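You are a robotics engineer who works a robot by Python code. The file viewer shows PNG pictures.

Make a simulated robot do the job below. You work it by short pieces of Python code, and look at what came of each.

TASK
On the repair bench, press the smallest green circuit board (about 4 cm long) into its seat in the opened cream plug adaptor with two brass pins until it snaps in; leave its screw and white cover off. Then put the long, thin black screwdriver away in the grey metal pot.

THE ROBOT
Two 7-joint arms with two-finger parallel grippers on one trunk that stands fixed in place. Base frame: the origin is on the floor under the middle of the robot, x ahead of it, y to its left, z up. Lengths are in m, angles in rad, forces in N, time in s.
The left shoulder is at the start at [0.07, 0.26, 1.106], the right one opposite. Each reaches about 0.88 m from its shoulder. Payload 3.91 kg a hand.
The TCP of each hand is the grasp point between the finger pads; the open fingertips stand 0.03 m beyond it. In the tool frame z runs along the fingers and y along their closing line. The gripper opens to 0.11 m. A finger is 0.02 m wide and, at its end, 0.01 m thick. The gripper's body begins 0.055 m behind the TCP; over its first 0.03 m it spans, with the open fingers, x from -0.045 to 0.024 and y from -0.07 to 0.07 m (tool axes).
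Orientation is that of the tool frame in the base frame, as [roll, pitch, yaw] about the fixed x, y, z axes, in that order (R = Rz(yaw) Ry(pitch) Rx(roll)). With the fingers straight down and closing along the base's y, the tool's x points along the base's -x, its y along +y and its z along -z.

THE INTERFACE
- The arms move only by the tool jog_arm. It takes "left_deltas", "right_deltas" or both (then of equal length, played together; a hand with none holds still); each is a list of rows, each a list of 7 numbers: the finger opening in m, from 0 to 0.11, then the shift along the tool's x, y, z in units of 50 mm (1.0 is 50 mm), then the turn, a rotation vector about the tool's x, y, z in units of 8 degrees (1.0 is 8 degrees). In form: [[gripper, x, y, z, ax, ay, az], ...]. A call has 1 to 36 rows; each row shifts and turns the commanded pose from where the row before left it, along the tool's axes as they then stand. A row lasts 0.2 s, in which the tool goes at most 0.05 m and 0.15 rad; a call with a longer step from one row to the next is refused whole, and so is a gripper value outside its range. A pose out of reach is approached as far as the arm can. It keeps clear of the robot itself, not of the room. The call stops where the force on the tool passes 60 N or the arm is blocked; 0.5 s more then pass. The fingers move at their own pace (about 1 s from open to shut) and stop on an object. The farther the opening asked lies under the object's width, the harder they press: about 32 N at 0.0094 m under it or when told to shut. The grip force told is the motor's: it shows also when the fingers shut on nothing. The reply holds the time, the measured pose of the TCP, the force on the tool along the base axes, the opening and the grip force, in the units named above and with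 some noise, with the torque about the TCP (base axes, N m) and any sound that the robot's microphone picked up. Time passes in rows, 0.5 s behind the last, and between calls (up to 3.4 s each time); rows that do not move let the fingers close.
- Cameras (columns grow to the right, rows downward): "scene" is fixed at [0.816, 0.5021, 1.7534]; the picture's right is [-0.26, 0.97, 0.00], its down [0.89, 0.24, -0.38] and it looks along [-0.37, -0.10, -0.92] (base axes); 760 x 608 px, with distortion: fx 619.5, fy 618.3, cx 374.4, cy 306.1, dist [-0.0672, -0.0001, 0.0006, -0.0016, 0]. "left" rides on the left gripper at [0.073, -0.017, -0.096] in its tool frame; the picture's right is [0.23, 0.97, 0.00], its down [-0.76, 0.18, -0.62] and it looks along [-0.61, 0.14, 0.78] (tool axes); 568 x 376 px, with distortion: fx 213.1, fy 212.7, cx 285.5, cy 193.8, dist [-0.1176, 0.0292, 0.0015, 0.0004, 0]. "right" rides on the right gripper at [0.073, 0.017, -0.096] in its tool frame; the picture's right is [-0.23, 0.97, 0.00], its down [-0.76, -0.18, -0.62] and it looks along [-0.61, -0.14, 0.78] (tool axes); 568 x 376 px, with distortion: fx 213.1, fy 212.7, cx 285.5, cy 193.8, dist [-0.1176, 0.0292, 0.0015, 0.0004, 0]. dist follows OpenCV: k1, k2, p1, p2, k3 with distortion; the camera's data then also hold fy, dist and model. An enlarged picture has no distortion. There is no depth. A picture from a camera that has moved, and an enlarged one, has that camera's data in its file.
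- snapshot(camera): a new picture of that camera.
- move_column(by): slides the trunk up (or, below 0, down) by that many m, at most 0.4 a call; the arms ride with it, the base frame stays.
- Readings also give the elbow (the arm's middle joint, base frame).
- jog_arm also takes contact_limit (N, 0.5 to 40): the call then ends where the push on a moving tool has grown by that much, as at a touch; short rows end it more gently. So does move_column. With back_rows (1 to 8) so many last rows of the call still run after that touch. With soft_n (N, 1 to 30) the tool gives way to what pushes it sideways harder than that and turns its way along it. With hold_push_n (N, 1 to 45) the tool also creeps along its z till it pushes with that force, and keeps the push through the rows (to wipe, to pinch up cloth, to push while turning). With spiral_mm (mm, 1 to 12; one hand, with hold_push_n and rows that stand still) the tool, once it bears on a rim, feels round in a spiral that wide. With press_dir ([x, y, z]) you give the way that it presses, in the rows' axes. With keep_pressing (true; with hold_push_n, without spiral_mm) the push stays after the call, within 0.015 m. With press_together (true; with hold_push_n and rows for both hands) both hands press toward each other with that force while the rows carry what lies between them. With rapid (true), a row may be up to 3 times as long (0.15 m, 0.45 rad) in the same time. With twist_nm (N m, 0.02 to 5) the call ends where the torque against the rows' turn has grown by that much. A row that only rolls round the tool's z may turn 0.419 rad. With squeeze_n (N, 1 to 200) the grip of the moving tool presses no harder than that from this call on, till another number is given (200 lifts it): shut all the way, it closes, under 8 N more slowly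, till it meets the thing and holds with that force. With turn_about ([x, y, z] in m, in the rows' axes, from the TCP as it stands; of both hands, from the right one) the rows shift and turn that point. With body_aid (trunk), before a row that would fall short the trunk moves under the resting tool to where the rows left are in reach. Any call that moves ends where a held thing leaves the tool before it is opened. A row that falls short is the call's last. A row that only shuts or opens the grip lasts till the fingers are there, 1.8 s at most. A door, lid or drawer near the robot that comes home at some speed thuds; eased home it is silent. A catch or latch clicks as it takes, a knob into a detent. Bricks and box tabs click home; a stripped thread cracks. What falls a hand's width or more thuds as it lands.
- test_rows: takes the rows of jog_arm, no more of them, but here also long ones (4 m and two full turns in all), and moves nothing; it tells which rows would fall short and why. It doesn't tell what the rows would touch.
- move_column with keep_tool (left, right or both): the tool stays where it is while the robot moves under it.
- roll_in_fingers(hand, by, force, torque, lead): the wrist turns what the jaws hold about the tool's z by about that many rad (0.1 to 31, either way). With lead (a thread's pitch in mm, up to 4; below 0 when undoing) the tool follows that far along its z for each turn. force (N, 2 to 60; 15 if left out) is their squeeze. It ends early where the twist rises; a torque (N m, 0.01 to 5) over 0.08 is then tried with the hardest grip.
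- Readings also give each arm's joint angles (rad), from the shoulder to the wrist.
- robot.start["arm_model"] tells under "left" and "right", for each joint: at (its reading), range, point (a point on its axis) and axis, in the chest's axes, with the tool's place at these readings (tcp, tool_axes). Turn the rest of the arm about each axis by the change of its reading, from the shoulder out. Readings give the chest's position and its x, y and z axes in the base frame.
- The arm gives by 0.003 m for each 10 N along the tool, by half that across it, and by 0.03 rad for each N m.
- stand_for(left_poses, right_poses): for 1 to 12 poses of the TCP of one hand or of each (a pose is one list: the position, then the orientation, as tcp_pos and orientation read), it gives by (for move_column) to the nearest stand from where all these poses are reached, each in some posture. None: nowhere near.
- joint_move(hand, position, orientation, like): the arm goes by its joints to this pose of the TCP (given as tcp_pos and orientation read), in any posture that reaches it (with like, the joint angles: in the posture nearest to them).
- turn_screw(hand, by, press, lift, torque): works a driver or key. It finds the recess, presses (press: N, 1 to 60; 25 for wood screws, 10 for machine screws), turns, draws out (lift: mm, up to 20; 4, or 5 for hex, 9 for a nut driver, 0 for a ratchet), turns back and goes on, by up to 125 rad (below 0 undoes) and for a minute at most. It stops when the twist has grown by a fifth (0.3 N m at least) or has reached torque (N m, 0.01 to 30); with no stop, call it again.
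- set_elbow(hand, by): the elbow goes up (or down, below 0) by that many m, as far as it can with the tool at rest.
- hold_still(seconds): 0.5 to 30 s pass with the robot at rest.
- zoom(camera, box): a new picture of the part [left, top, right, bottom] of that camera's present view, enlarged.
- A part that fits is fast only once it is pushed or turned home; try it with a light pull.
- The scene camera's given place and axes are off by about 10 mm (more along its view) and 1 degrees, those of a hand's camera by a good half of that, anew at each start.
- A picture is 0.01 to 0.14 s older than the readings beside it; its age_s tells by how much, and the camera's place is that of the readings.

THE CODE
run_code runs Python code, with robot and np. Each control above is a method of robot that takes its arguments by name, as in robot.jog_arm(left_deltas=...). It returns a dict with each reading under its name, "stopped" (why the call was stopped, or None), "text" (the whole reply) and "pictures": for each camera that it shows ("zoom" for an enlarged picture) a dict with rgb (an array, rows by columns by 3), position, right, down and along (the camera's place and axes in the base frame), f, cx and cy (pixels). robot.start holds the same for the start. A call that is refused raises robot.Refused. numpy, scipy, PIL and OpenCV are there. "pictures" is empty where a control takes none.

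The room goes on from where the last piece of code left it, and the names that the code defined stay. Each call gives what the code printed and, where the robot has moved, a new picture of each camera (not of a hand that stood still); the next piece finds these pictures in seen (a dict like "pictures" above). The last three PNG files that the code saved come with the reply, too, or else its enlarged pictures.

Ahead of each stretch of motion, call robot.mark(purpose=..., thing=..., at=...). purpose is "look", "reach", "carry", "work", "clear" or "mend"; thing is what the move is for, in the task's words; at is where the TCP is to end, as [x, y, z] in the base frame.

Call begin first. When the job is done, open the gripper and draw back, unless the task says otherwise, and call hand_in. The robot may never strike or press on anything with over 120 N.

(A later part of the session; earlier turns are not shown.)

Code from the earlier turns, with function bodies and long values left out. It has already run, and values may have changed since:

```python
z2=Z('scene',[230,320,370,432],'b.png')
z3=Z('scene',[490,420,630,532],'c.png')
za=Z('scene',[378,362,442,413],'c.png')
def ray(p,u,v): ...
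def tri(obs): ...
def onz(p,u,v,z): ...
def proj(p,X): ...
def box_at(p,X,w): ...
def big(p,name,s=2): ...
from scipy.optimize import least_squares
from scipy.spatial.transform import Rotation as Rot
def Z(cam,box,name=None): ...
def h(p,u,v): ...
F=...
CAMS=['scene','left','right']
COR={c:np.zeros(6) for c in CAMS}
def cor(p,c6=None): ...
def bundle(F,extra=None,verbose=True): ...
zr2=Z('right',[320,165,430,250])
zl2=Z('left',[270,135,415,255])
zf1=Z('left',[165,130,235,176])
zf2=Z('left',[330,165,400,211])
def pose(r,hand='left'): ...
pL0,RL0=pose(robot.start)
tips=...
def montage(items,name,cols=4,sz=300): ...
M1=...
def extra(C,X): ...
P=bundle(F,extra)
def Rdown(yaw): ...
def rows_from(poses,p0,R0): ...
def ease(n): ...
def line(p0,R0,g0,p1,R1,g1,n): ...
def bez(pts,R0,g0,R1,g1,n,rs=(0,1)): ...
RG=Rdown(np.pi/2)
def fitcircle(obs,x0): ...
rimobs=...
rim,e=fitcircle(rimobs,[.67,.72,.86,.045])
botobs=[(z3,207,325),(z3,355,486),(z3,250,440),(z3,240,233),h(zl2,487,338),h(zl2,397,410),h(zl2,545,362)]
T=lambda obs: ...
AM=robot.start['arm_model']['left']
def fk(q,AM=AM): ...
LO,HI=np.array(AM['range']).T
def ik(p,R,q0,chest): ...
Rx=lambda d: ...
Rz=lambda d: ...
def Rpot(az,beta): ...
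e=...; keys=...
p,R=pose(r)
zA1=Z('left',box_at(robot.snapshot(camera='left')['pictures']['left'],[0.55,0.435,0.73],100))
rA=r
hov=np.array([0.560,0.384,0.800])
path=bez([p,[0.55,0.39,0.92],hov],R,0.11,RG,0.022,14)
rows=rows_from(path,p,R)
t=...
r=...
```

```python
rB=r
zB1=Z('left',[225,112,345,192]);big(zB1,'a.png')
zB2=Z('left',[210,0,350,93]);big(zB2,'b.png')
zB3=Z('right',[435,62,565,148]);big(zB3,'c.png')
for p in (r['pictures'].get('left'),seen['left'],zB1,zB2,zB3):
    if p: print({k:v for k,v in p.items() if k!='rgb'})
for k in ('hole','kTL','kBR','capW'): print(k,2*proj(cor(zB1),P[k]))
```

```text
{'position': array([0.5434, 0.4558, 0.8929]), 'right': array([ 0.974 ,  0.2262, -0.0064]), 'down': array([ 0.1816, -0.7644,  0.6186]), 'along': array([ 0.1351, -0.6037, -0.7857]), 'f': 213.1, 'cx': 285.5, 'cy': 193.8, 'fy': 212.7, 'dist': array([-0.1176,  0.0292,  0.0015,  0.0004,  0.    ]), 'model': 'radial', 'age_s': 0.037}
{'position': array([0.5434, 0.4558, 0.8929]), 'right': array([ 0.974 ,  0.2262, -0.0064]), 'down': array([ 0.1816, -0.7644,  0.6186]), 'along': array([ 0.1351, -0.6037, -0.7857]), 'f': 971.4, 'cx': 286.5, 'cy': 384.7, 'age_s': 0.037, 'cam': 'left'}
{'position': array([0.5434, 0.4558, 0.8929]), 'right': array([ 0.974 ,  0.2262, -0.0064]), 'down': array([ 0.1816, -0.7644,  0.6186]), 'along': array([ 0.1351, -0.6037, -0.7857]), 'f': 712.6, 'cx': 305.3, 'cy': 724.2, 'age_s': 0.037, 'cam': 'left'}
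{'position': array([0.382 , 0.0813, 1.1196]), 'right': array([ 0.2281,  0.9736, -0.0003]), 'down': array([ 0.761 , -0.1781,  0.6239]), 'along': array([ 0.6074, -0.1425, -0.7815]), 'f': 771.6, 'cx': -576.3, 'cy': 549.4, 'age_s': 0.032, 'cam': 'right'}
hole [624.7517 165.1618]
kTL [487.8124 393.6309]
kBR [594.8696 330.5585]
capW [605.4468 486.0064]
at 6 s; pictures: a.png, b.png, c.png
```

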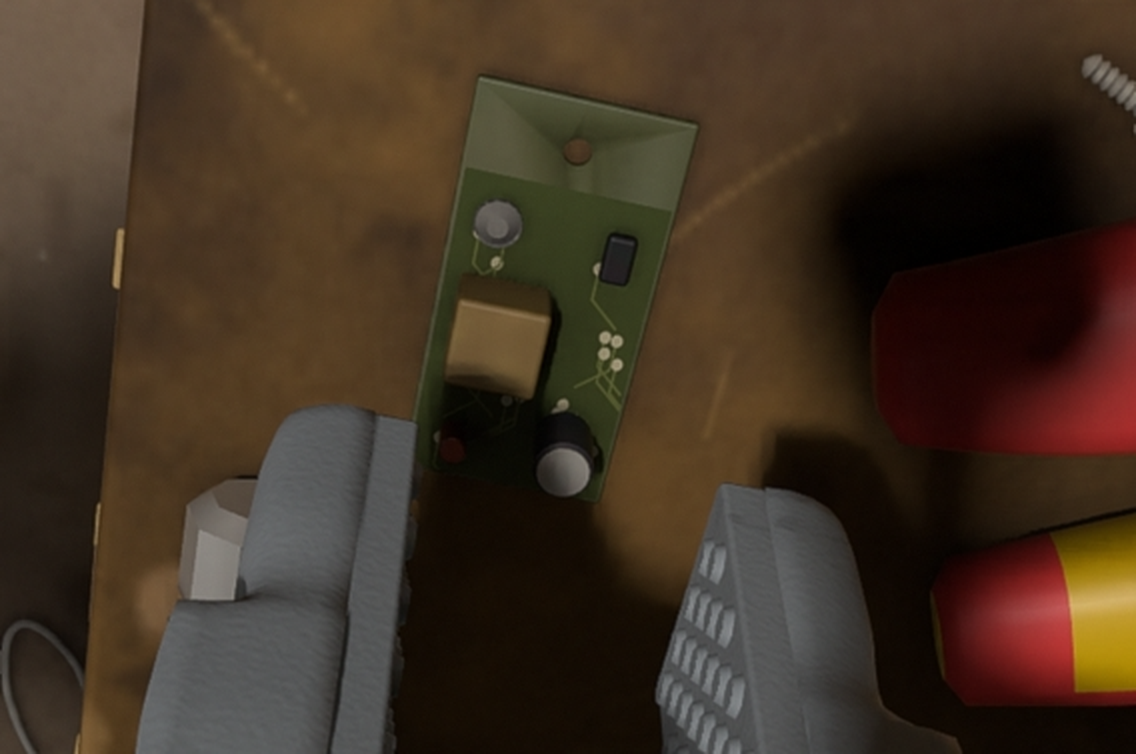

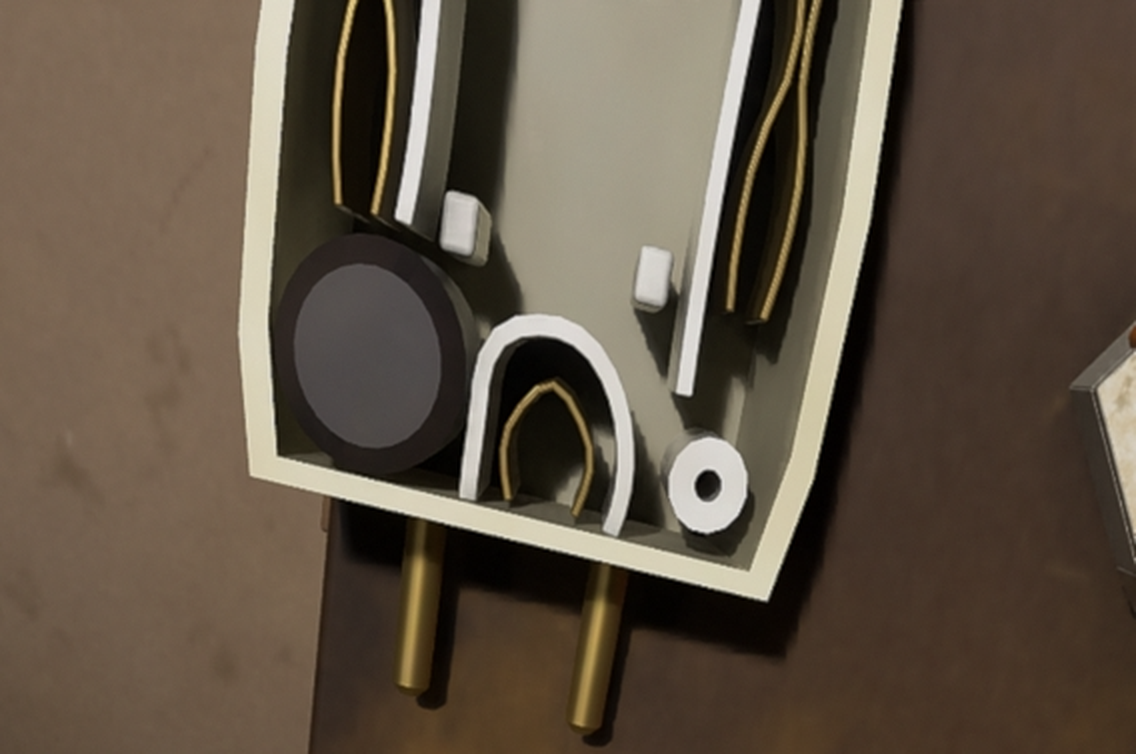

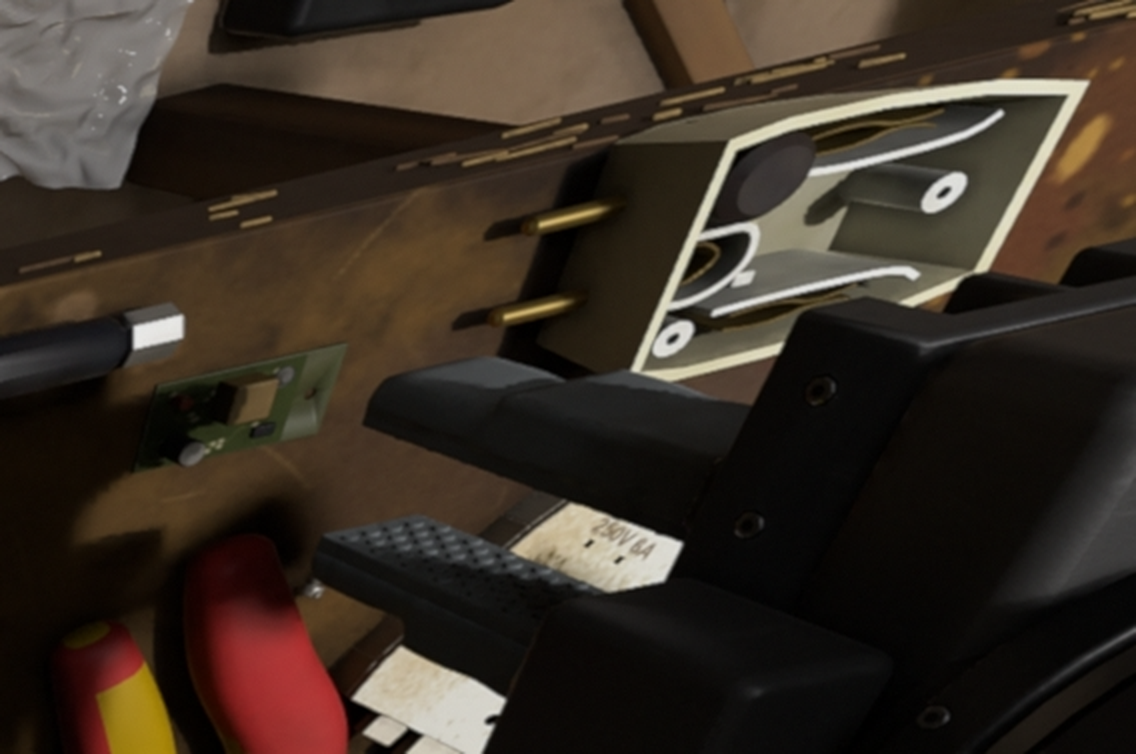

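```python
OFF={'left':np.array([.073,-.017,-.096]),'right':np.array([.073,.017,-.096])}
ST={}
def station(name,r,hand,pics):
    p,R=pose(r,hand);pc=pics[0]['position']-R@OFF[hand]
    ST[name]=dict(hand=hand,R=R,mean=(p+pc)/2,pc=pc,w=r[hand+'_width'],est=(p+pc)/2)
    for q in pics:q['st']=name
allp=[o[0] for k in F for o in F[k]]+[zf1,zf2,zl2,zr2]
station('L0',robot.start,'left',[q for q in allp if q['cam']=='left'])
station('R0',robot.start,'right',[q for q in allp if q['cam']=='right'])
station('LA',rA,'left',[zA1]);station('LB',rB,'left',[zB1,zB2]);station('RB',rB,'right',[zB3])
def add(p,d):
    for k,(u,v) in d.items(): F.setdefault(k,[]).append(h(p,u,v))
add(zA1,dict(postR=(945,470),postL=(682,514),cTL=(645,332),cTR=(1015,418),cBR=(990,572),cBL=(638,543),supB=(762,477),hole=(407,410),bTR=(436,369),bBR=(435,457)))
add(zB1,dict(hole=(578,152),bTR=(480,76),bBR=(698,125),bBL=(598,502),capW=(564,472),red=(452,449),grey=(498,227),chip=(618,262),kTR=(459,298),kBR=(551,318),kBL=(534,398),kTL=(444,379)))
add(zB2,dict(postL=(708,485),cTL=(249,476),cBL=(769,602),supB=(653,277),supT=(459,222),ribB0=(684,394),ribT0=(403,220)))
add(zB3,dict(postR=(944,192),postL=(673,338),cTL=(731,140),cTR=(1090,80),cBL=(631,373),bTR=(347,344),bBR=(318,432),bTL=(158,385),bBL=(135,472),capW=(192,454)))
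TIPS=[(o,t,'L0') for o,t in tips]+[(h(zB1,417,421),[.01,-.0111,.03],'LB'),(h(zB1,721,484),[.01,.0111,.03],'LB'),(h(zB1,656,695),[-.01,.0111,.03],'LB'),
 (h(zB3,362,425),[-.01,-.0111,.03],'LB'),(h(zB3,323,533),[-.01,.0111,.03],'LB'),(h(zB3,418,514),[.01,.0111,.03],'LB')]
def cor(p,c6=None,est=None):
    if c6 is None: c6=COR[p['cam']]
    R=np.array([p['right'],p['down'],p['along']]).T
    U,_,Vt=np.linalg.svd(R);R=U@Vt
    R2=R@Rot.from_rotvec(c6[3:]).as_matrix()
    q=dict(p);q['position']=p['position']+R@c6[:3];q['right'],q['down'],q['along']=R2.T
    if 'st' in p:
        s=ST[p['st']];q['position']=q['position']+((s['est'] if est is None else est[p['st']])-s['pc'])
    return q
def bundle2():
    names=list(F);sn=list(ST);X0=np.array([tri([(cor(p),u,v) for p,u,v in F[k]])[0] for k in names]);n0=20+3*len(sn)
    def res(x,show=False):
        C={c:x[6*i:6*i+6] for i,c in enumerate(CAMS)};e=x[18:20];E=dict(zip(sn,x[20:n0].reshape(-1,3)));X=dict(zip(names,x[n0:].reshape(-1,3)));r=[];cache={}
        def G(p):
            if id(p) not in cache: cache[id(p)]=cor(p,C[p['cam']],E)
            return cache[id(p)]
        for k in names:
            for p,u,v in F[k]:
                r+=list((proj(G(p),X[k])-[u,v])/max(0.7,p['f']*(0.00025 if p['cam']=='scene' else 0.0006)))
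        for (p,u,v),t,s in TIPS:
            t=np.array(t)+[np.sign(t[0])*e[0],np.sign(t[1])*e[1],0];Xt=E[s]+ST[s]['R']@t;q=G(p);d=(Xt-q['position'])@q['along']
            er=(proj(q,Xt)-[u,v])*d/p['f'];r+=list(er/(0.001 if p['cam']=='scene' else 0.0003))
            if show: print('tip',s,p['cam'],np.round(er*1000,2))
        r+=list(e/0.001)
        for c in CAMS:
            s=1 if c=='scene' else .55
            r+=list(C[c][:3]/(np.array([.007,.007,.015])*s))+list(C[c][3:]/(0.012*s))
        for s in sn: r+=list((E[s]-ST[s]['mean'])/0.0007)
        for k in ('scr1','scr2','scr3','scr4'): r.append((X[k][2]-0.003)/0.003)
        r+=[(X['cTL'][2]-X['cBL'][2])/0.0002,(X['cTR'][2]-X['cTL'][2])/0.0002,(X['cTR'][2]-X['cBR'][2])/0.0002]
        return np.array(r)
    s=least_squares(res,np.r_[np.concatenate([COR[c] for c in CAMS]),0,0,np.concatenate([ST[k]['est'] for k in sn]),X0.ravel()],x_scale=0.01,max_nfev=12)
    res(s.x,True)
    for i,c in enumerate(CAMS): COR[c]=s.x[6*i:6*i+6]
    for k,v in zip(sn,s.x[20:n0].reshape(-1,3)): ST[k]['est']=v;print(k,v,np.round((v-ST[k]['mean'])*1000,1))
    print('rms',np.sqrt(np.mean(s.fun**2)),COR,s.x[18:20])
    return dict(zip(names,s.x[n0:].reshape(-1,3)))
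P=bundle2()
for k in list(P)[:26]: print(k,P[k],[float(e) for e in T(F[k])[1]])
```

```text
tip L0 left [-0.27  0.23]
tip L0 left [-0.12  0.04]
tip L0 left [-0.24  0.04]
tip L0 left [-0.38  0.3 ]
tip L0 scene [-0.1   0.43]
tip L0 scene [-0.23 -0.18]
tip LB left [0.31 0.32]
tip LB left [ 0.16 -0.  ]
tip LB left [ 0.46 -0.87]
tip LB right [-0.18 -0.03]
tip LB right [-0.2   0.25]
tip LB right [ 0.38 -0.08]
L0 [0.3552 0.5239 1.1401] [-0.6 -0.5  0.1]
R0 [0.4529 0.0641 1.1837] [ 0.8  0.2 -0.3]
LA [0.3559 0.5242 0.9813] [ 0.2 -0.2  0.2]
LB [0.5604 0.3839 0.7975] [ 0.4  0.7 -0.2]
RB [0.4527 0.0637 1.0238] [-0.7 -0.2  0.2]
rms 0.679080258749445 {'scene': array([-0.0077, -0.003 ,  0.0277,  0.0007, -0.0014,  0.0005]), 'left': array([ 0.0017, -0.0015, -0.008 ,  0.0111,  0.0033,  0.0156]), 'right': array([ 0.0019, -0.0011,  0.011 ,  0.005 ,  0.0033,  0.0059])} [-0.0003  0.0007]
postR [0.5385 0.5018 0.7392] [0.1, 0.1, 0.1, 0.0, 0.2]
postL [0.5557 0.4557 0.7431] [0.0, 0.0, 0.2, 0.0, 0.0, 0.2]
cTL [0.5153 0.4475 0.7447] [0.1, 0.1, 0.1, 0.1, 0.1, 0.2]
cTR [0.5203 0.5126 0.7447] [0.1, 0.2, 0.1, 0.1, 0.2]
cBR [0.5563 0.5132 0.7447] [0.1, 0.1, 0.1, 0.0]
cBL [0.5631 0.4483 0.7449] [0.4, 0.4, 0.4, 0.1, 0.6, 1.8]
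supB [0.5474 0.469  0.7389] [0.1, 0.1, 0.1, 0.0, 0.1]
supT [0.5305 0.4689 0.7392] [0.1, 0.1, 0.1]
ribB0 [0.5519 0.4617 0.743 ] [0.0, 0.0, 0.1, 0.0]
ribB1 [0.5538 0.501  0.7432] [0.1, 0.0, 0.0]
ribT1 [0.5231 0.5006 0.743 ] [0.1, 0.1, 0.0]
ribT0 [0.5263 0.4679 0.7429] [0.0, 0.0, 0.1]
bTL [0.5494 0.3642 0.7204] [0.0, 0.1, 0.1, 0.2]
bTR [0.5494 0.4048 0.7203] [0.2, 0.1, 0.1, 0.3, 0.2, 0.6]
bBR [0.5699 0.4048 0.7206] [0.2, 0.1, 0.1, 0.1, 0.1, 0.1]
bBL [0.5698 0.3641 0.7206] [0.1, 0.2, 0.1, 0.2, 0.1]
hole [0.5596 0.3999 0.7206] [0.1, 0.1, 0.0, 0.2, 0.1]
kTL [0.5513 0.3778 0.7273] [0.2, 0.1, 0.0, 0.2]
kTR [0.5512 0.3864 0.7273] [0.0, 0.2, 0.2, 0.2]
kBR [0.5599 0.3864 0.7277] [0.2, 0.1, 0.2, 0.1]
kBL [0.56   0.3778 0.7275] [0.2, 0.1, 0.1, 0.2]
capW [0.5646 0.3709 0.7282] [0.2, 0.3, 0.1, 0.0, 0.4]
red [0.5535 0.3689 0.7242] [0.1, 0.1, 0.1, 0.0]
grey [0.5536 0.392  0.7224] [0.3, 0.1, 0.1, 0.1]
chip [0.5655 0.3909 0.7221] [0.0, 0.1, 0.1, 0.1]
screw [0.6115 0.4149 0.7223] [0.3, 0.3, 0.3]
at 6 s; pictures: none, as the robot has not moved
```

```python
F['cBL'].pop()
P=bundle2()
blk=np.mean([P[k] for k in('kTL','kTR','kBR','kBL')],0);print(blk,P['hole'],P['postR'],P['capW'])
p=ST['LB']['est'];R=ST['LB']['R']
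tg=np.array([blk[0],blk[1]+0.0036,blk[2]+0.03+0.003])
robot.mark(purpose='reach',thing='smallest green circuit board',at=[float(tg[0]),float(tg[1]),float(tg[2]-0.0067)])
r=robot.jog_arm(left_deltas=rows_from(bez([p,tg+[0,0,.015],tg],R,.022,RG,.016,5),p,R));print(r['text']);rC=r
zC1=Z('left',[235,125,325,185]);big(zC1,'a.png')
zC2=Z('left',[210,0,370,106]);big(zC2,'b.png')
zC3=Z('right',[442,92,492,125]);big(zC3,'c.png');print(tg)
```

```text
tip L0 left [-0.33  0.19]
tip L0 left [-0.18 -0.02]
tip L0 left [-0.29  0.02]
tip L0 left [-0.43  0.26]
tip L0 scene [-0.11  0.4 ]
tip L0 scene [-0.29 -0.28]
tip LB left [0.26 0.28]
tip LB left [ 0.07 -0.04]
tip LB left [ 0.37 -0.92]
tip LB right [-0.19  0.16]
tip LB right [-0.2   0.39]
tip LB right [0.36 0.08]
L0 [0.3552 0.524  1.1401] [-0.6 -0.4  0.1]
R0 [0.4529 0.0641 1.1838] [ 0.8  0.2 -0.2]
LA [0.3559 0.5242 0.9813] [ 0.2 -0.2  0.2]
LB [0.5604 0.3838 0.7976] [ 0.4  0.6 -0.1]
RB [0.4526 0.0638 1.0237] [-0.8 -0.1  0.1]
rms 0.502038812021106 {'scene': array([-0.0071, -0.0027,  0.0277,  0.0009, -0.0021,  0.0009]), 'left': array([ 0.0019, -0.0014, -0.008 ,  0.0113,  0.0025,  0.0152]), 'right': array([ 0.0021, -0.0011,  0.0108,  0.0047,  0.0029,  0.0054])} [-0.0004  0.0006]
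[0.5557 0.3819 0.7274] [0.5597 0.3997 0.7206] [0.5385 0.5017 0.7391] [0.5646 0.3707 0.7282]
t: 7.1
left_tcp_pos: [0.5558, 0.3855, 0.7603]
left_orientation: [-3.142, 0.006, 1.572]
left_wrist_force: [-0.4, 0.2, 0.0]
left_ft_torque: [-0.01, -0.01, 0.04]
left_width: 0.0151
left_gripper_force: 0.1
left_joint angles: [-0.925, 2.524, 0.613, 1.635, -0.991, 0.483, 0.909]
left_elbow: [0.3404, 0.4622, 1.1177]
right_tcp_pos: [0.4519, 0.0637, 1.0236]
right_orientation: [-3.14, -0.001, 3.141]
right_wrist_force: [0.1, 0.3, 0.1]
right_ft_torque: [0.05, -0.01, -0.04]
right_width: 0.1103
right_gripper_force: 0.0
right_joint angles: [2.728, -0.257, -2.307, 1.37, -0.504, 1.272, -2.773]
right_elbow: [0.2331, -0.1398, 1.2665]
left joints allow a turn about the tool's z of: [3.84, -2.094]
trunk travel left (down, up): [-0.456, 0.484]
chest position: [0.0014, 0.0005, 0.9459]
chest axes: [[1.0, 0.0, -0.0003], [0.0, 1.0, -0.0002], [0.0003, 0.0002, 1.0]]
[0.5557 0.3855 0.7604]
at 7 s; pictures: scene, left, a.png, b.png, c.png
```

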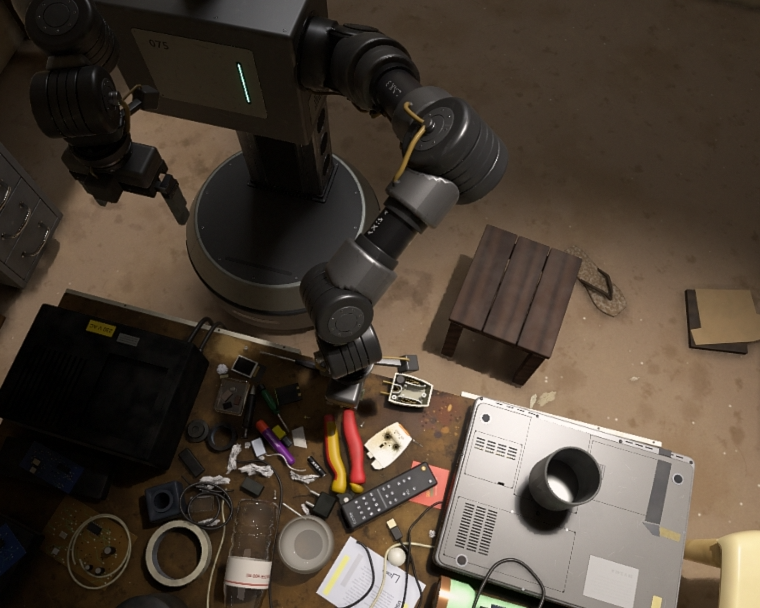

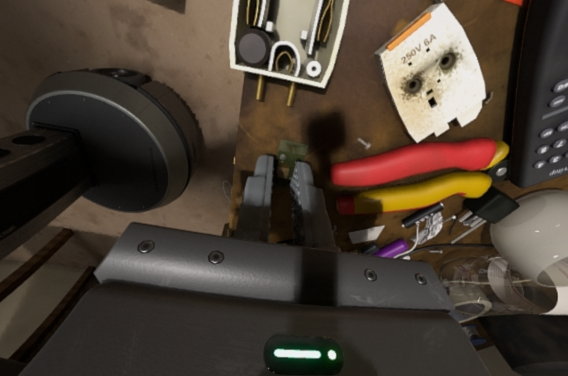

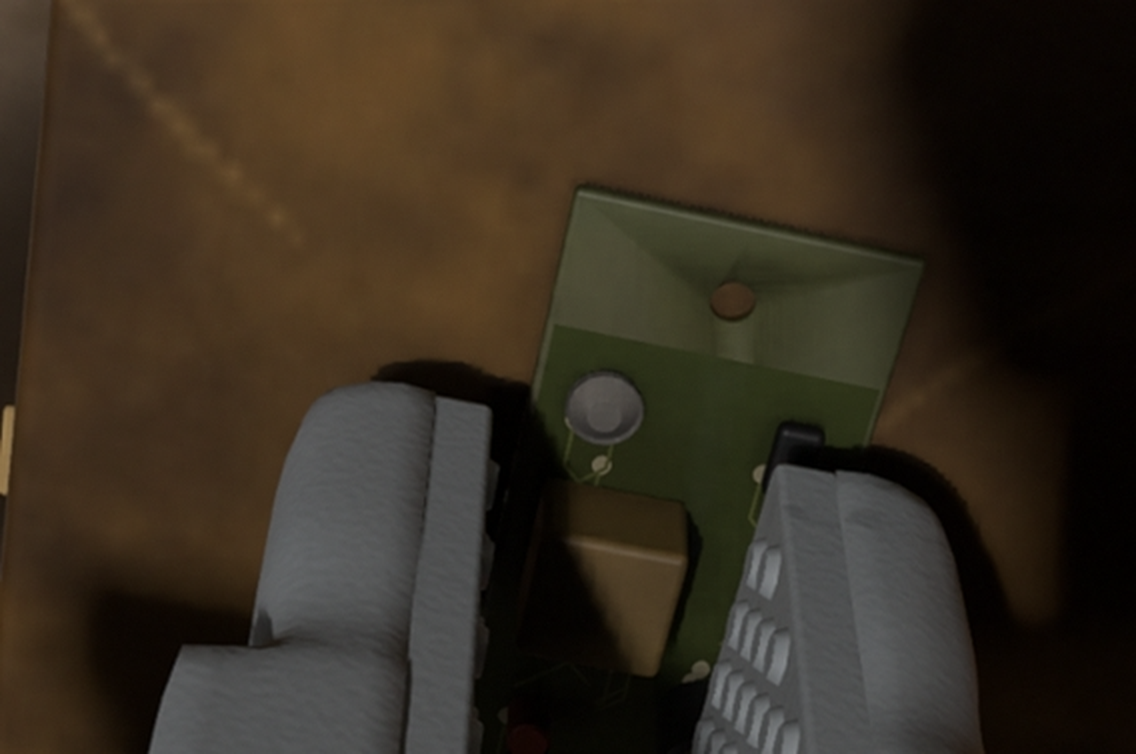

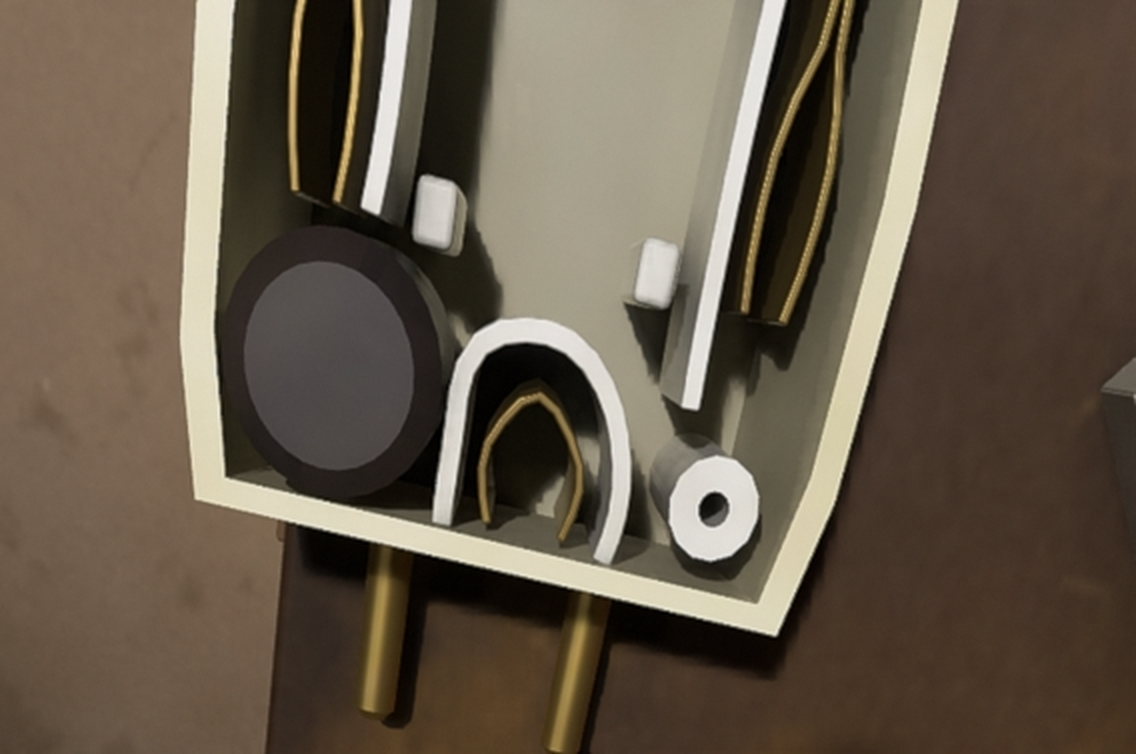

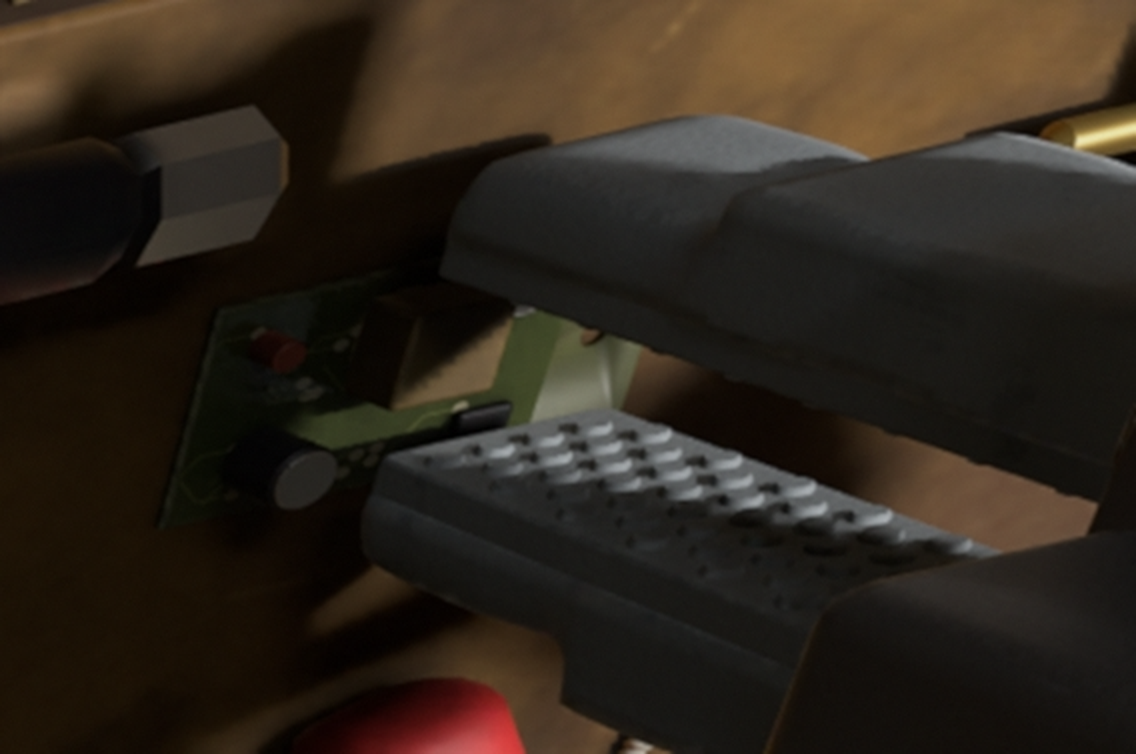

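```python
station('LC',rC,'left',[zC1,zC2]);zC3['st']='RB';print(zC3['position'],zB3['position'])
add(zC1,dict(hole=(733,300),bTR=(578,186),bBR=(924,263),grey=(603,411),kBR=(685,561),kBL=(656,677),red=(526,742)))
add(zC2,dict(postL=(714,509),cTL=(194,498),cBL=(777,637),supB=(657,272),supT=(436,212),ribB0=(690,407),ribT0=(371,210)))
add(zC3,dict(bTL=(219,310),bBL=(161,528),capW=(305,479),red=(287,357),kBL=(391,408),kBR=(492,383),chip=(481,418)))
TIPS+=[(h(zC1,491,406),[.01,-.00755,.03],'LC'),(h(zC1,778,464),[.01,.00755,.03],'LC'),
 (h(zC3,440,272),[-.01,-.00755,.03],'LC'),(h(zC3,383,455),[-.01,.00755,.03],'LC'),(h(zC3,610,408),[.01,.00755,.03],'LC')]
P=bundle2()
blk=np.mean([P[k] for k in('kTL','kTR','kBR','kBL')],0);print(blk,P['hole'],P['postR'],P['capW'],P['ribT0'],P['cTL'])
print('brass',T([h(zC2,294,190),h(zB2,338,205),(za,337,206)]),T([h(zC2,338,201),h(zB2,376,214),(za,333,226)]))
print('U',T([h(zC2,528,330),h(zB2,541,325),(za,277,326)]),'bigcap',T([h(zC2,329,365),h(zB2,367,355),(za,264,205)]))
for nm,u,v in [('U outer',531,318),('rib-x inner',380,213),('rib-x inner',412,0),('rib+x inner',681,405),('rib+x inner',762,0),('bigcap edge',400,255),('bigcap edge',330,227)]: print(nm,onz(cor(zC2),u/2,v/2,P['ribT0'][2]))
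print('cap r',onz(cor(zB1),537/2,468/2,P['capW'][2])-P['capW'])
```

```text
[0.382  0.0814 1.1196] [0.382  0.0813 1.1196]
tip L0 left [-0.43  0.11]
tip L0 left [-0.28 -0.04]
tip L0 left [-0.28 -0.01]
tip L0 left [-0.45  0.29]
tip L0 scene [-0.23  0.22]
tip L0 scene [-0.37 -0.46]
tip LB left [0.14 0.21]
tip LB left [ 0.1  -0.08]
tip LB left [ 0.38 -0.9 ]
tip LB right [-0.11  0.05]
tip LB right [-0.17  0.41]
tip LB right [0.46 0.09]
tip LC left [0.16 0.12]
tip LC left [ 0.03 -0.05]
tip LC right [-0.12  0.3 ]
tip LC right [0.11 0.12]
tip LC right [-0.27 -0.18]
L0 [0.3553 0.524  1.1402] [-0.5 -0.4  0.1]
R0 [0.4529 0.0641 1.1839] [ 0.8  0.2 -0.1]
LA [0.356  0.5242 0.9813] [ 0.2 -0.3  0.2]
LB [0.5608 0.3837 0.7974] [ 0.8  0.6 -0.3]
RB [0.4526 0.0638 1.0236] [-0.8 -0.1  0. ]
LC [0.5553 0.3856 0.7602] [-0.6  0.1  0.2]
rms 0.530421449251496 {'scene': array([-0.007 , -0.0021,  0.0266,  0.0012, -0.0024,  0.0009]), 'left': array([ 0.002 , -0.0014, -0.008 ,  0.0112,  0.0024,  0.0149]), 'right': array([ 0.0018, -0.0007,  0.0108,  0.0046,  0.0028,  0.0052])} [-0.0003  0.0007]
[0.5561 0.3817 0.7272] [0.5602 0.3996 0.7202] [0.5389 0.5017 0.7388] [0.5651 0.3706 0.728 ] [0.5268 0.4677 0.7425] [0.5158 0.4473 0.7443]
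brass (array([0.5209, 0.4675, 0.7394]), [np.float64(0.0), np.float64(0.0), np.float64(0.0)]) (array([0.5243, 0.4677, 0.7408]), [np.float64(0.0), np.float64(0.1), np.float64(0.1)])
U (array([0.5392, 0.4634, 0.7373]), [np.float64(0.2), np.float64(0.1), np.float64(0.1)]) bigcap (array([0.5253, 0.4581, 0.746 ]), [np.float64(0.2), np.float64(0.1), np.float64(0.2)])
U outer [0.5393 0.4641 0.7425]
rib-x inner [0.5275 0.4676 0.7425]
rib-x inner [0.5281 0.4788 0.7425]
rib+x inner [0.5518 0.4614 0.7425]
rib+x inner [0.5507 0.4838 0.7425]
bigcap edge [0.5293 0.4656 0.7425]
bigcap edge [0.5241 0.4661 0.7425]
cap r [-0.0027 -0.0002  0.    ]
at 7 s; pictures: none, as the robot has not moved
```

```python
p=ST['LC']['est'];R=ST['LC']['R']
Rh=R@Rot.from_rotvec(0.7*Rot.from_matrix(R.T@RG).as_rotvec()).as_matrix()
tg=np.array([0.5561,0.3853,0.7533])
rows=rows_from(line(p,R,.016,tg,Rh,.016,2),p,R)+[[0.016,0,0,0,0,0,0],[0,0,0,0,0,0,0]]
r=robot.jog_arm(left_deltas=rows);print(r['text']);rD=r
zD1=Z('left',[235,125,325,185]);big(zD1,'a.png')
zD2=Z('left',[210,0,370,106]);big(zD2,'b.png')
zD3=Z('right',[442,92,492,125]);big(zD3,'c.png')
```

```text
t: 8.5
left_tcp_pos: [0.5564, 0.3855, 0.753]
left_orientation: [3.138, -0.006, 1.572]
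left_wrist_force: [-0.5, 0.0, 0.9]
left_mean force: [0.11, 0.11, -0.39]
left_ft_torque: [-0.04, 0.0, -0.03]
left_width: 0.0079
left_gripper_force: 32.1
left_joint angles: [-0.937, 2.525, 0.613, 1.642, -0.983, 0.459, 0.92]
left_elbow: [0.341, 0.464, 1.1136]
right_tcp_pos: [0.4517, 0.0638, 1.0236]
right_orientation: [-3.14, -0.001, 3.141]
right_wrist_force: [-0.1, -0.8, 0.4]
right_mean force: [0.2, 0.25, 0.04]
right_ft_torque: [0.01, -0.03, 0.01]
right_width: 0.1103
right_gripper_force: 0.1
right_joint angles: [2.728, -0.257, -2.307, 1.37, -0.506, 1.272, -2.773]
right_elbow: [0.2331, -0.1398, 1.2665]
left joints allow a turn about the tool's z of: [3.84, -2.094]
trunk travel left (down, up): [-0.456, 0.484]
chest position: [0.0013, 0.0005, 0.9459]
chest axes: [[1.0, 0.0, -0.0001], [0.0, 1.0, -0.0002], [0.0001, 0.0002, 1.0]]
at 9 s; pictures: scene, left, a.png, b.png, c.png
```

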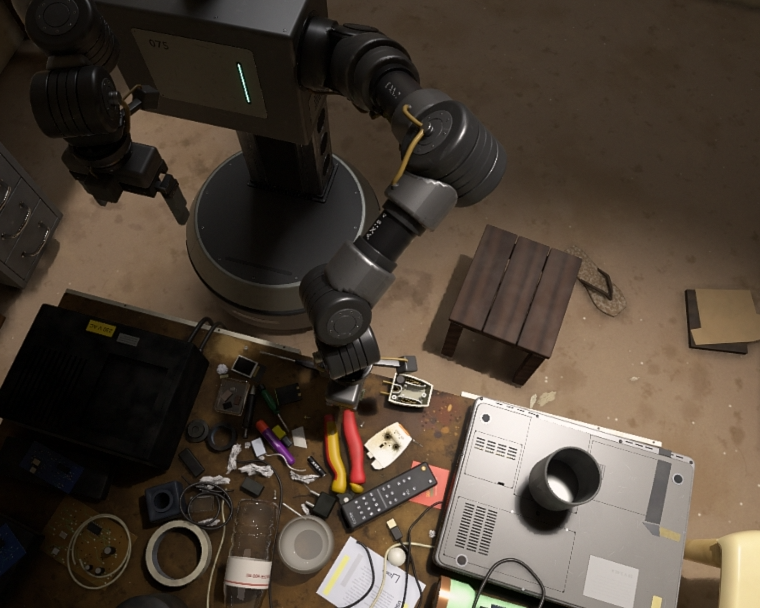

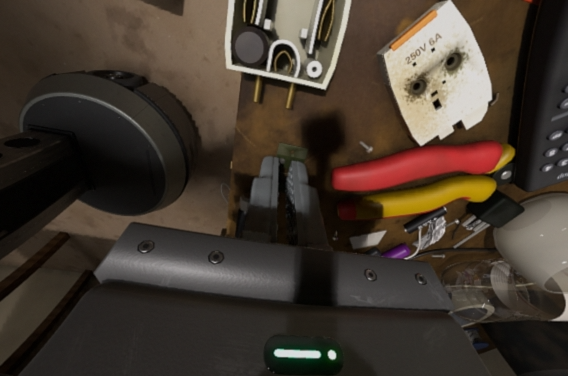

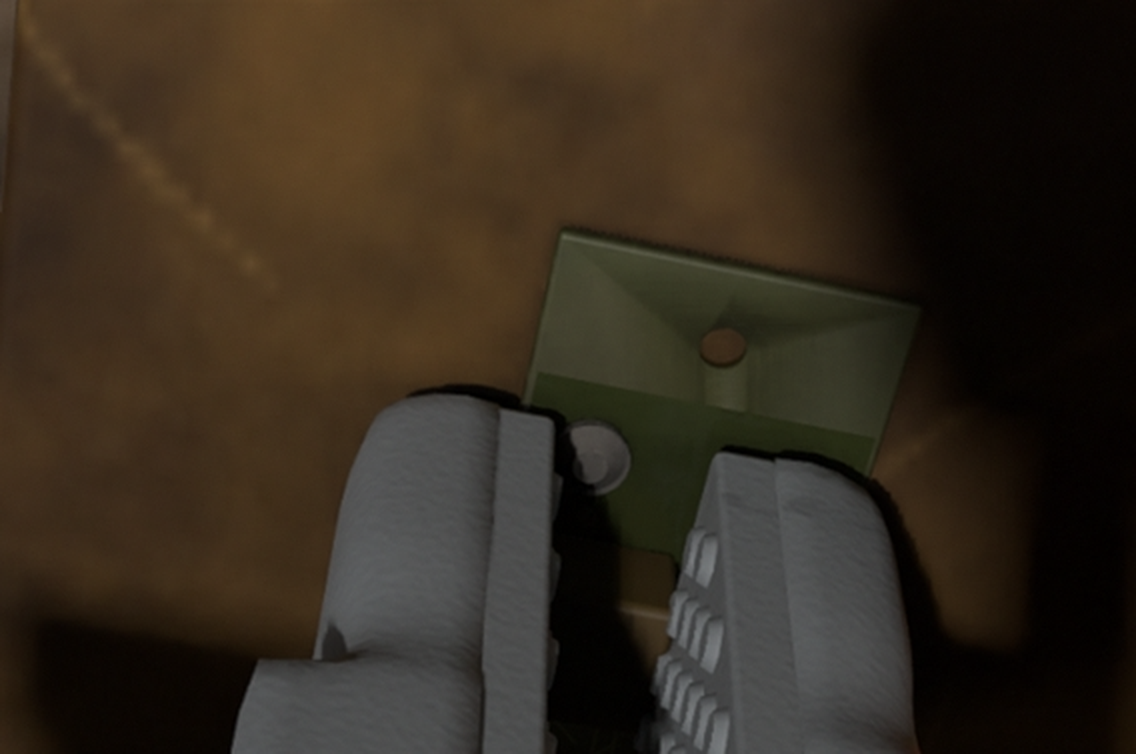

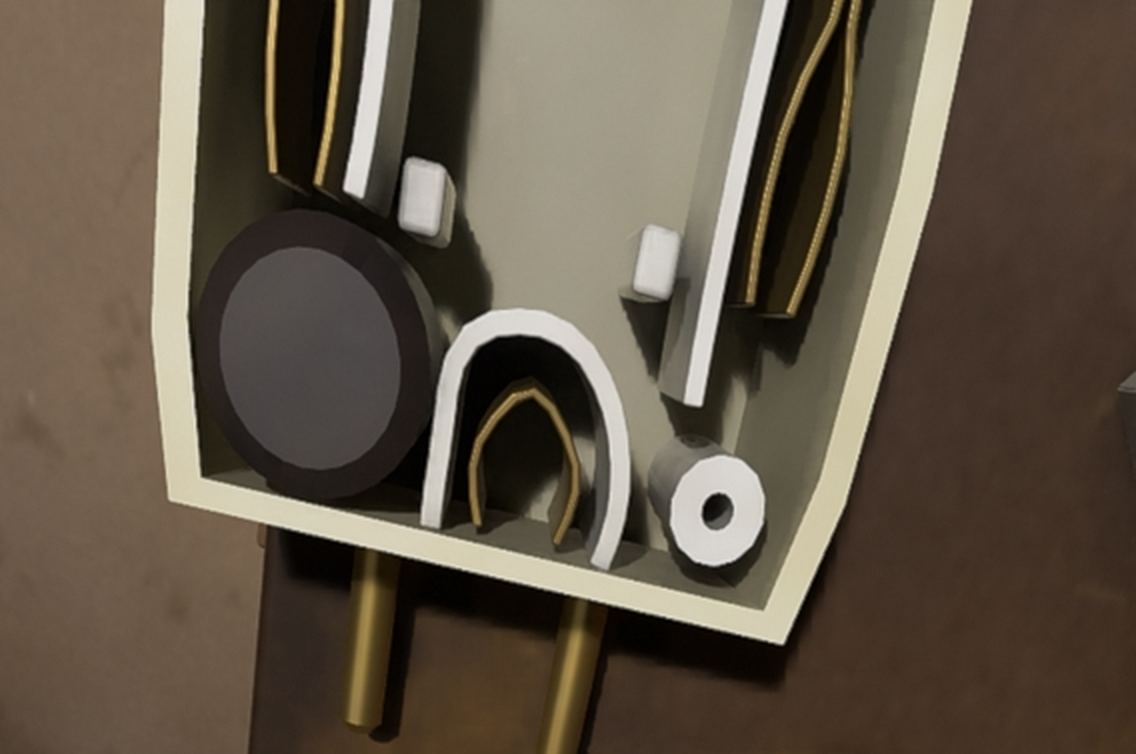

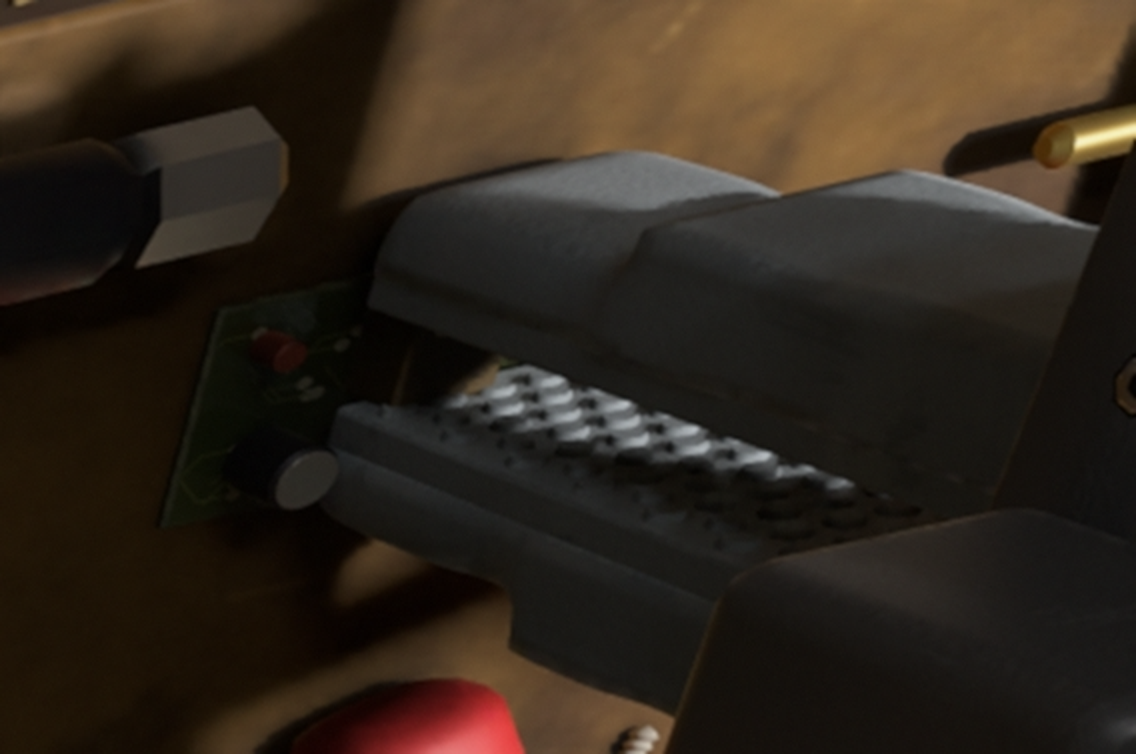

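```python
def locate(name,obs):
    def res(x):
        E={k:ST[k]['est'] for k in ST};E[name]=x;r=[]
        for k,(p,u,v) in obs:
            q=cor(p,None,E);d=(P[k]-q['position'])@q['along'];r+=list((proj(q,P[k])-[u,v])*d/p['f']*1000)
        return r
    s=least_squares(res,ST[name]['est'],x_scale=.01);ST[name]['est']=s.x;print(name,s.x,'reading',ST[name]['mean'],'res mm',np.round(s.fun,2));return s.x
def ob(p,**d): return [(k,h(p,u,v)) for k,(u,v) in d.items()]
station('LD',rD,'left',[zD1,zD2]);zD3['st']='RB'
pD=locate('LD',ob(zD1,hole=(723,347),bTR=(562,230),bBR=(922,307))+ob(zD2,postL=(717,511),cTL=(168,499),cBL=(785,645),supB=(657,261),supT=(422,196)))
RD=ST['LD']['R']
BK=['hole','bTL','bTR','bBR','bBL','capW','red','kBR','kBL']
BT={k:RD.T@(P[k]-pD) for k in BK};print(BT)
ang=lambda v:np.degrees(np.arctan2(-v[0],v[1]))
yb=ang(P['bTR']+P['bBR']-P['bTL']-P['bBL']);ya=ang(P['postR']-(P['supB']+P['supT'])/2);print('yaw',yb,ya,ang(P['cTR']+P['cBR']-P['cTL']-P['cBL']))
RS=Rz(0.9-yb)@RD
seat=P['postR']+[0,0,0.0014]-RS@BT['hole'];print(seat)
robot.mark(purpose='carry',thing='smallest green circuit board',at=list(map(float,seat)))
tg=seat+[0,0,.012]
path=bez([pD,pD+[0,0,.06],pD+[0,0.02,.055],tg+[0,-0.003,.025],tg],RD,0,RS,0,11)
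print([np.round(q[0],3).tolist() for q in path])
r=robot.jog_arm(left_deltas=rows_from(path,pD,RD));print(r['text']);rE=r
zE1=Z('left',[235,115,345,188]);big(zE1,'a.png')
zE3=Z('right',[492,64,562,110]);big(zE3,'c.png')
```

```text
LD [0.5557 0.3851 0.7532] reading [0.5561 0.3856 0.7523] res mm [ 0.    0.02  0.07 -0.02 -0.04  0.05  0.02 -0.02 -0.   -0.03 -0.1   0.   -0.01  0.04  0.06 -0.05]
{'hole': array([0.0143, 0.0043, 0.0331]), 'bTL': array([-0.0214, -0.006 ,  0.0328]), 'bTR': array([ 0.0192, -0.006 ,  0.0333]), 'bBR': array([0.0191, 0.0146, 0.0329]), 'bBL': array([-0.0216,  0.0145,  0.0327]), 'capW': array([-0.0147,  0.0093,  0.0251]), 'red': array([-0.0168, -0.0019,  0.029 ]), 'kBR': array([0.0007, 0.0045, 0.0258]), 'kBL': array([-0.0079,  0.0047,  0.0258])}
yaw -0.0570878971086097 1.0143391663448795 0.9696640241732928
[0.5348 0.4871 0.7732]
[[0.556, 0.386, 0.766], [0.556, 0.388, 0.779], [0.555, 0.393, 0.791], [0.553, 0.402, 0.799], [0.551, 0.416, 0.804], [0.547, 0.433, 0.805], [0.543, 0.45, 0.804], [0.539, 0.467, 0.801], [0.537, 0.478, 0.796], [0.535, 0.485, 0.79], [0.535, 0.487, 0.785]]
t: 11.2
left_tcp_pos: [0.5355, 0.4863, 0.7859]
left_orientation: [3.137, -0.003, 1.589]
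left_wrist_force: [-0.9, -0.3, 0.0]
left_ft_torque: [0.02, -0.02, 0.02]
left_width: 0.0079
left_gripper_force: 32.2
left_joint angles: [-0.812, 2.395, 0.475, 1.546, -1.058, 0.536, 0.66]
left_elbow: [0.2979, 0.508, 1.1252]
right_tcp_pos: [0.4518, 0.0638, 1.0236]
right_orientation: [-3.14, -0.001, 3.141]
right_wrist_force: [-0.6, -0.1, -0.2]
right_ft_torque: [-0.02, -0.01, -0.01]
right_width: 0.1103
right_gripper_force: 0.1
right_joint angles: [2.728, -0.257, -2.307, 1.372, -0.506, 1.272, -2.773]
right_elbow: [0.2331, -0.1398, 1.2665]
left joints allow a turn about the tool's z of: [3.84, -2.443]
trunk travel left (down, up): [-0.456, 0.484]
chest position: [0.0014, 0.0005, 0.9461]
chest axes: [[1.0, 0.0, -0.0002], [0.0, 1.0, -0.0002], [0.0002, 0.0002, 1.0]]
at 11 s; pictures: scene, left, a.png, c.png
```

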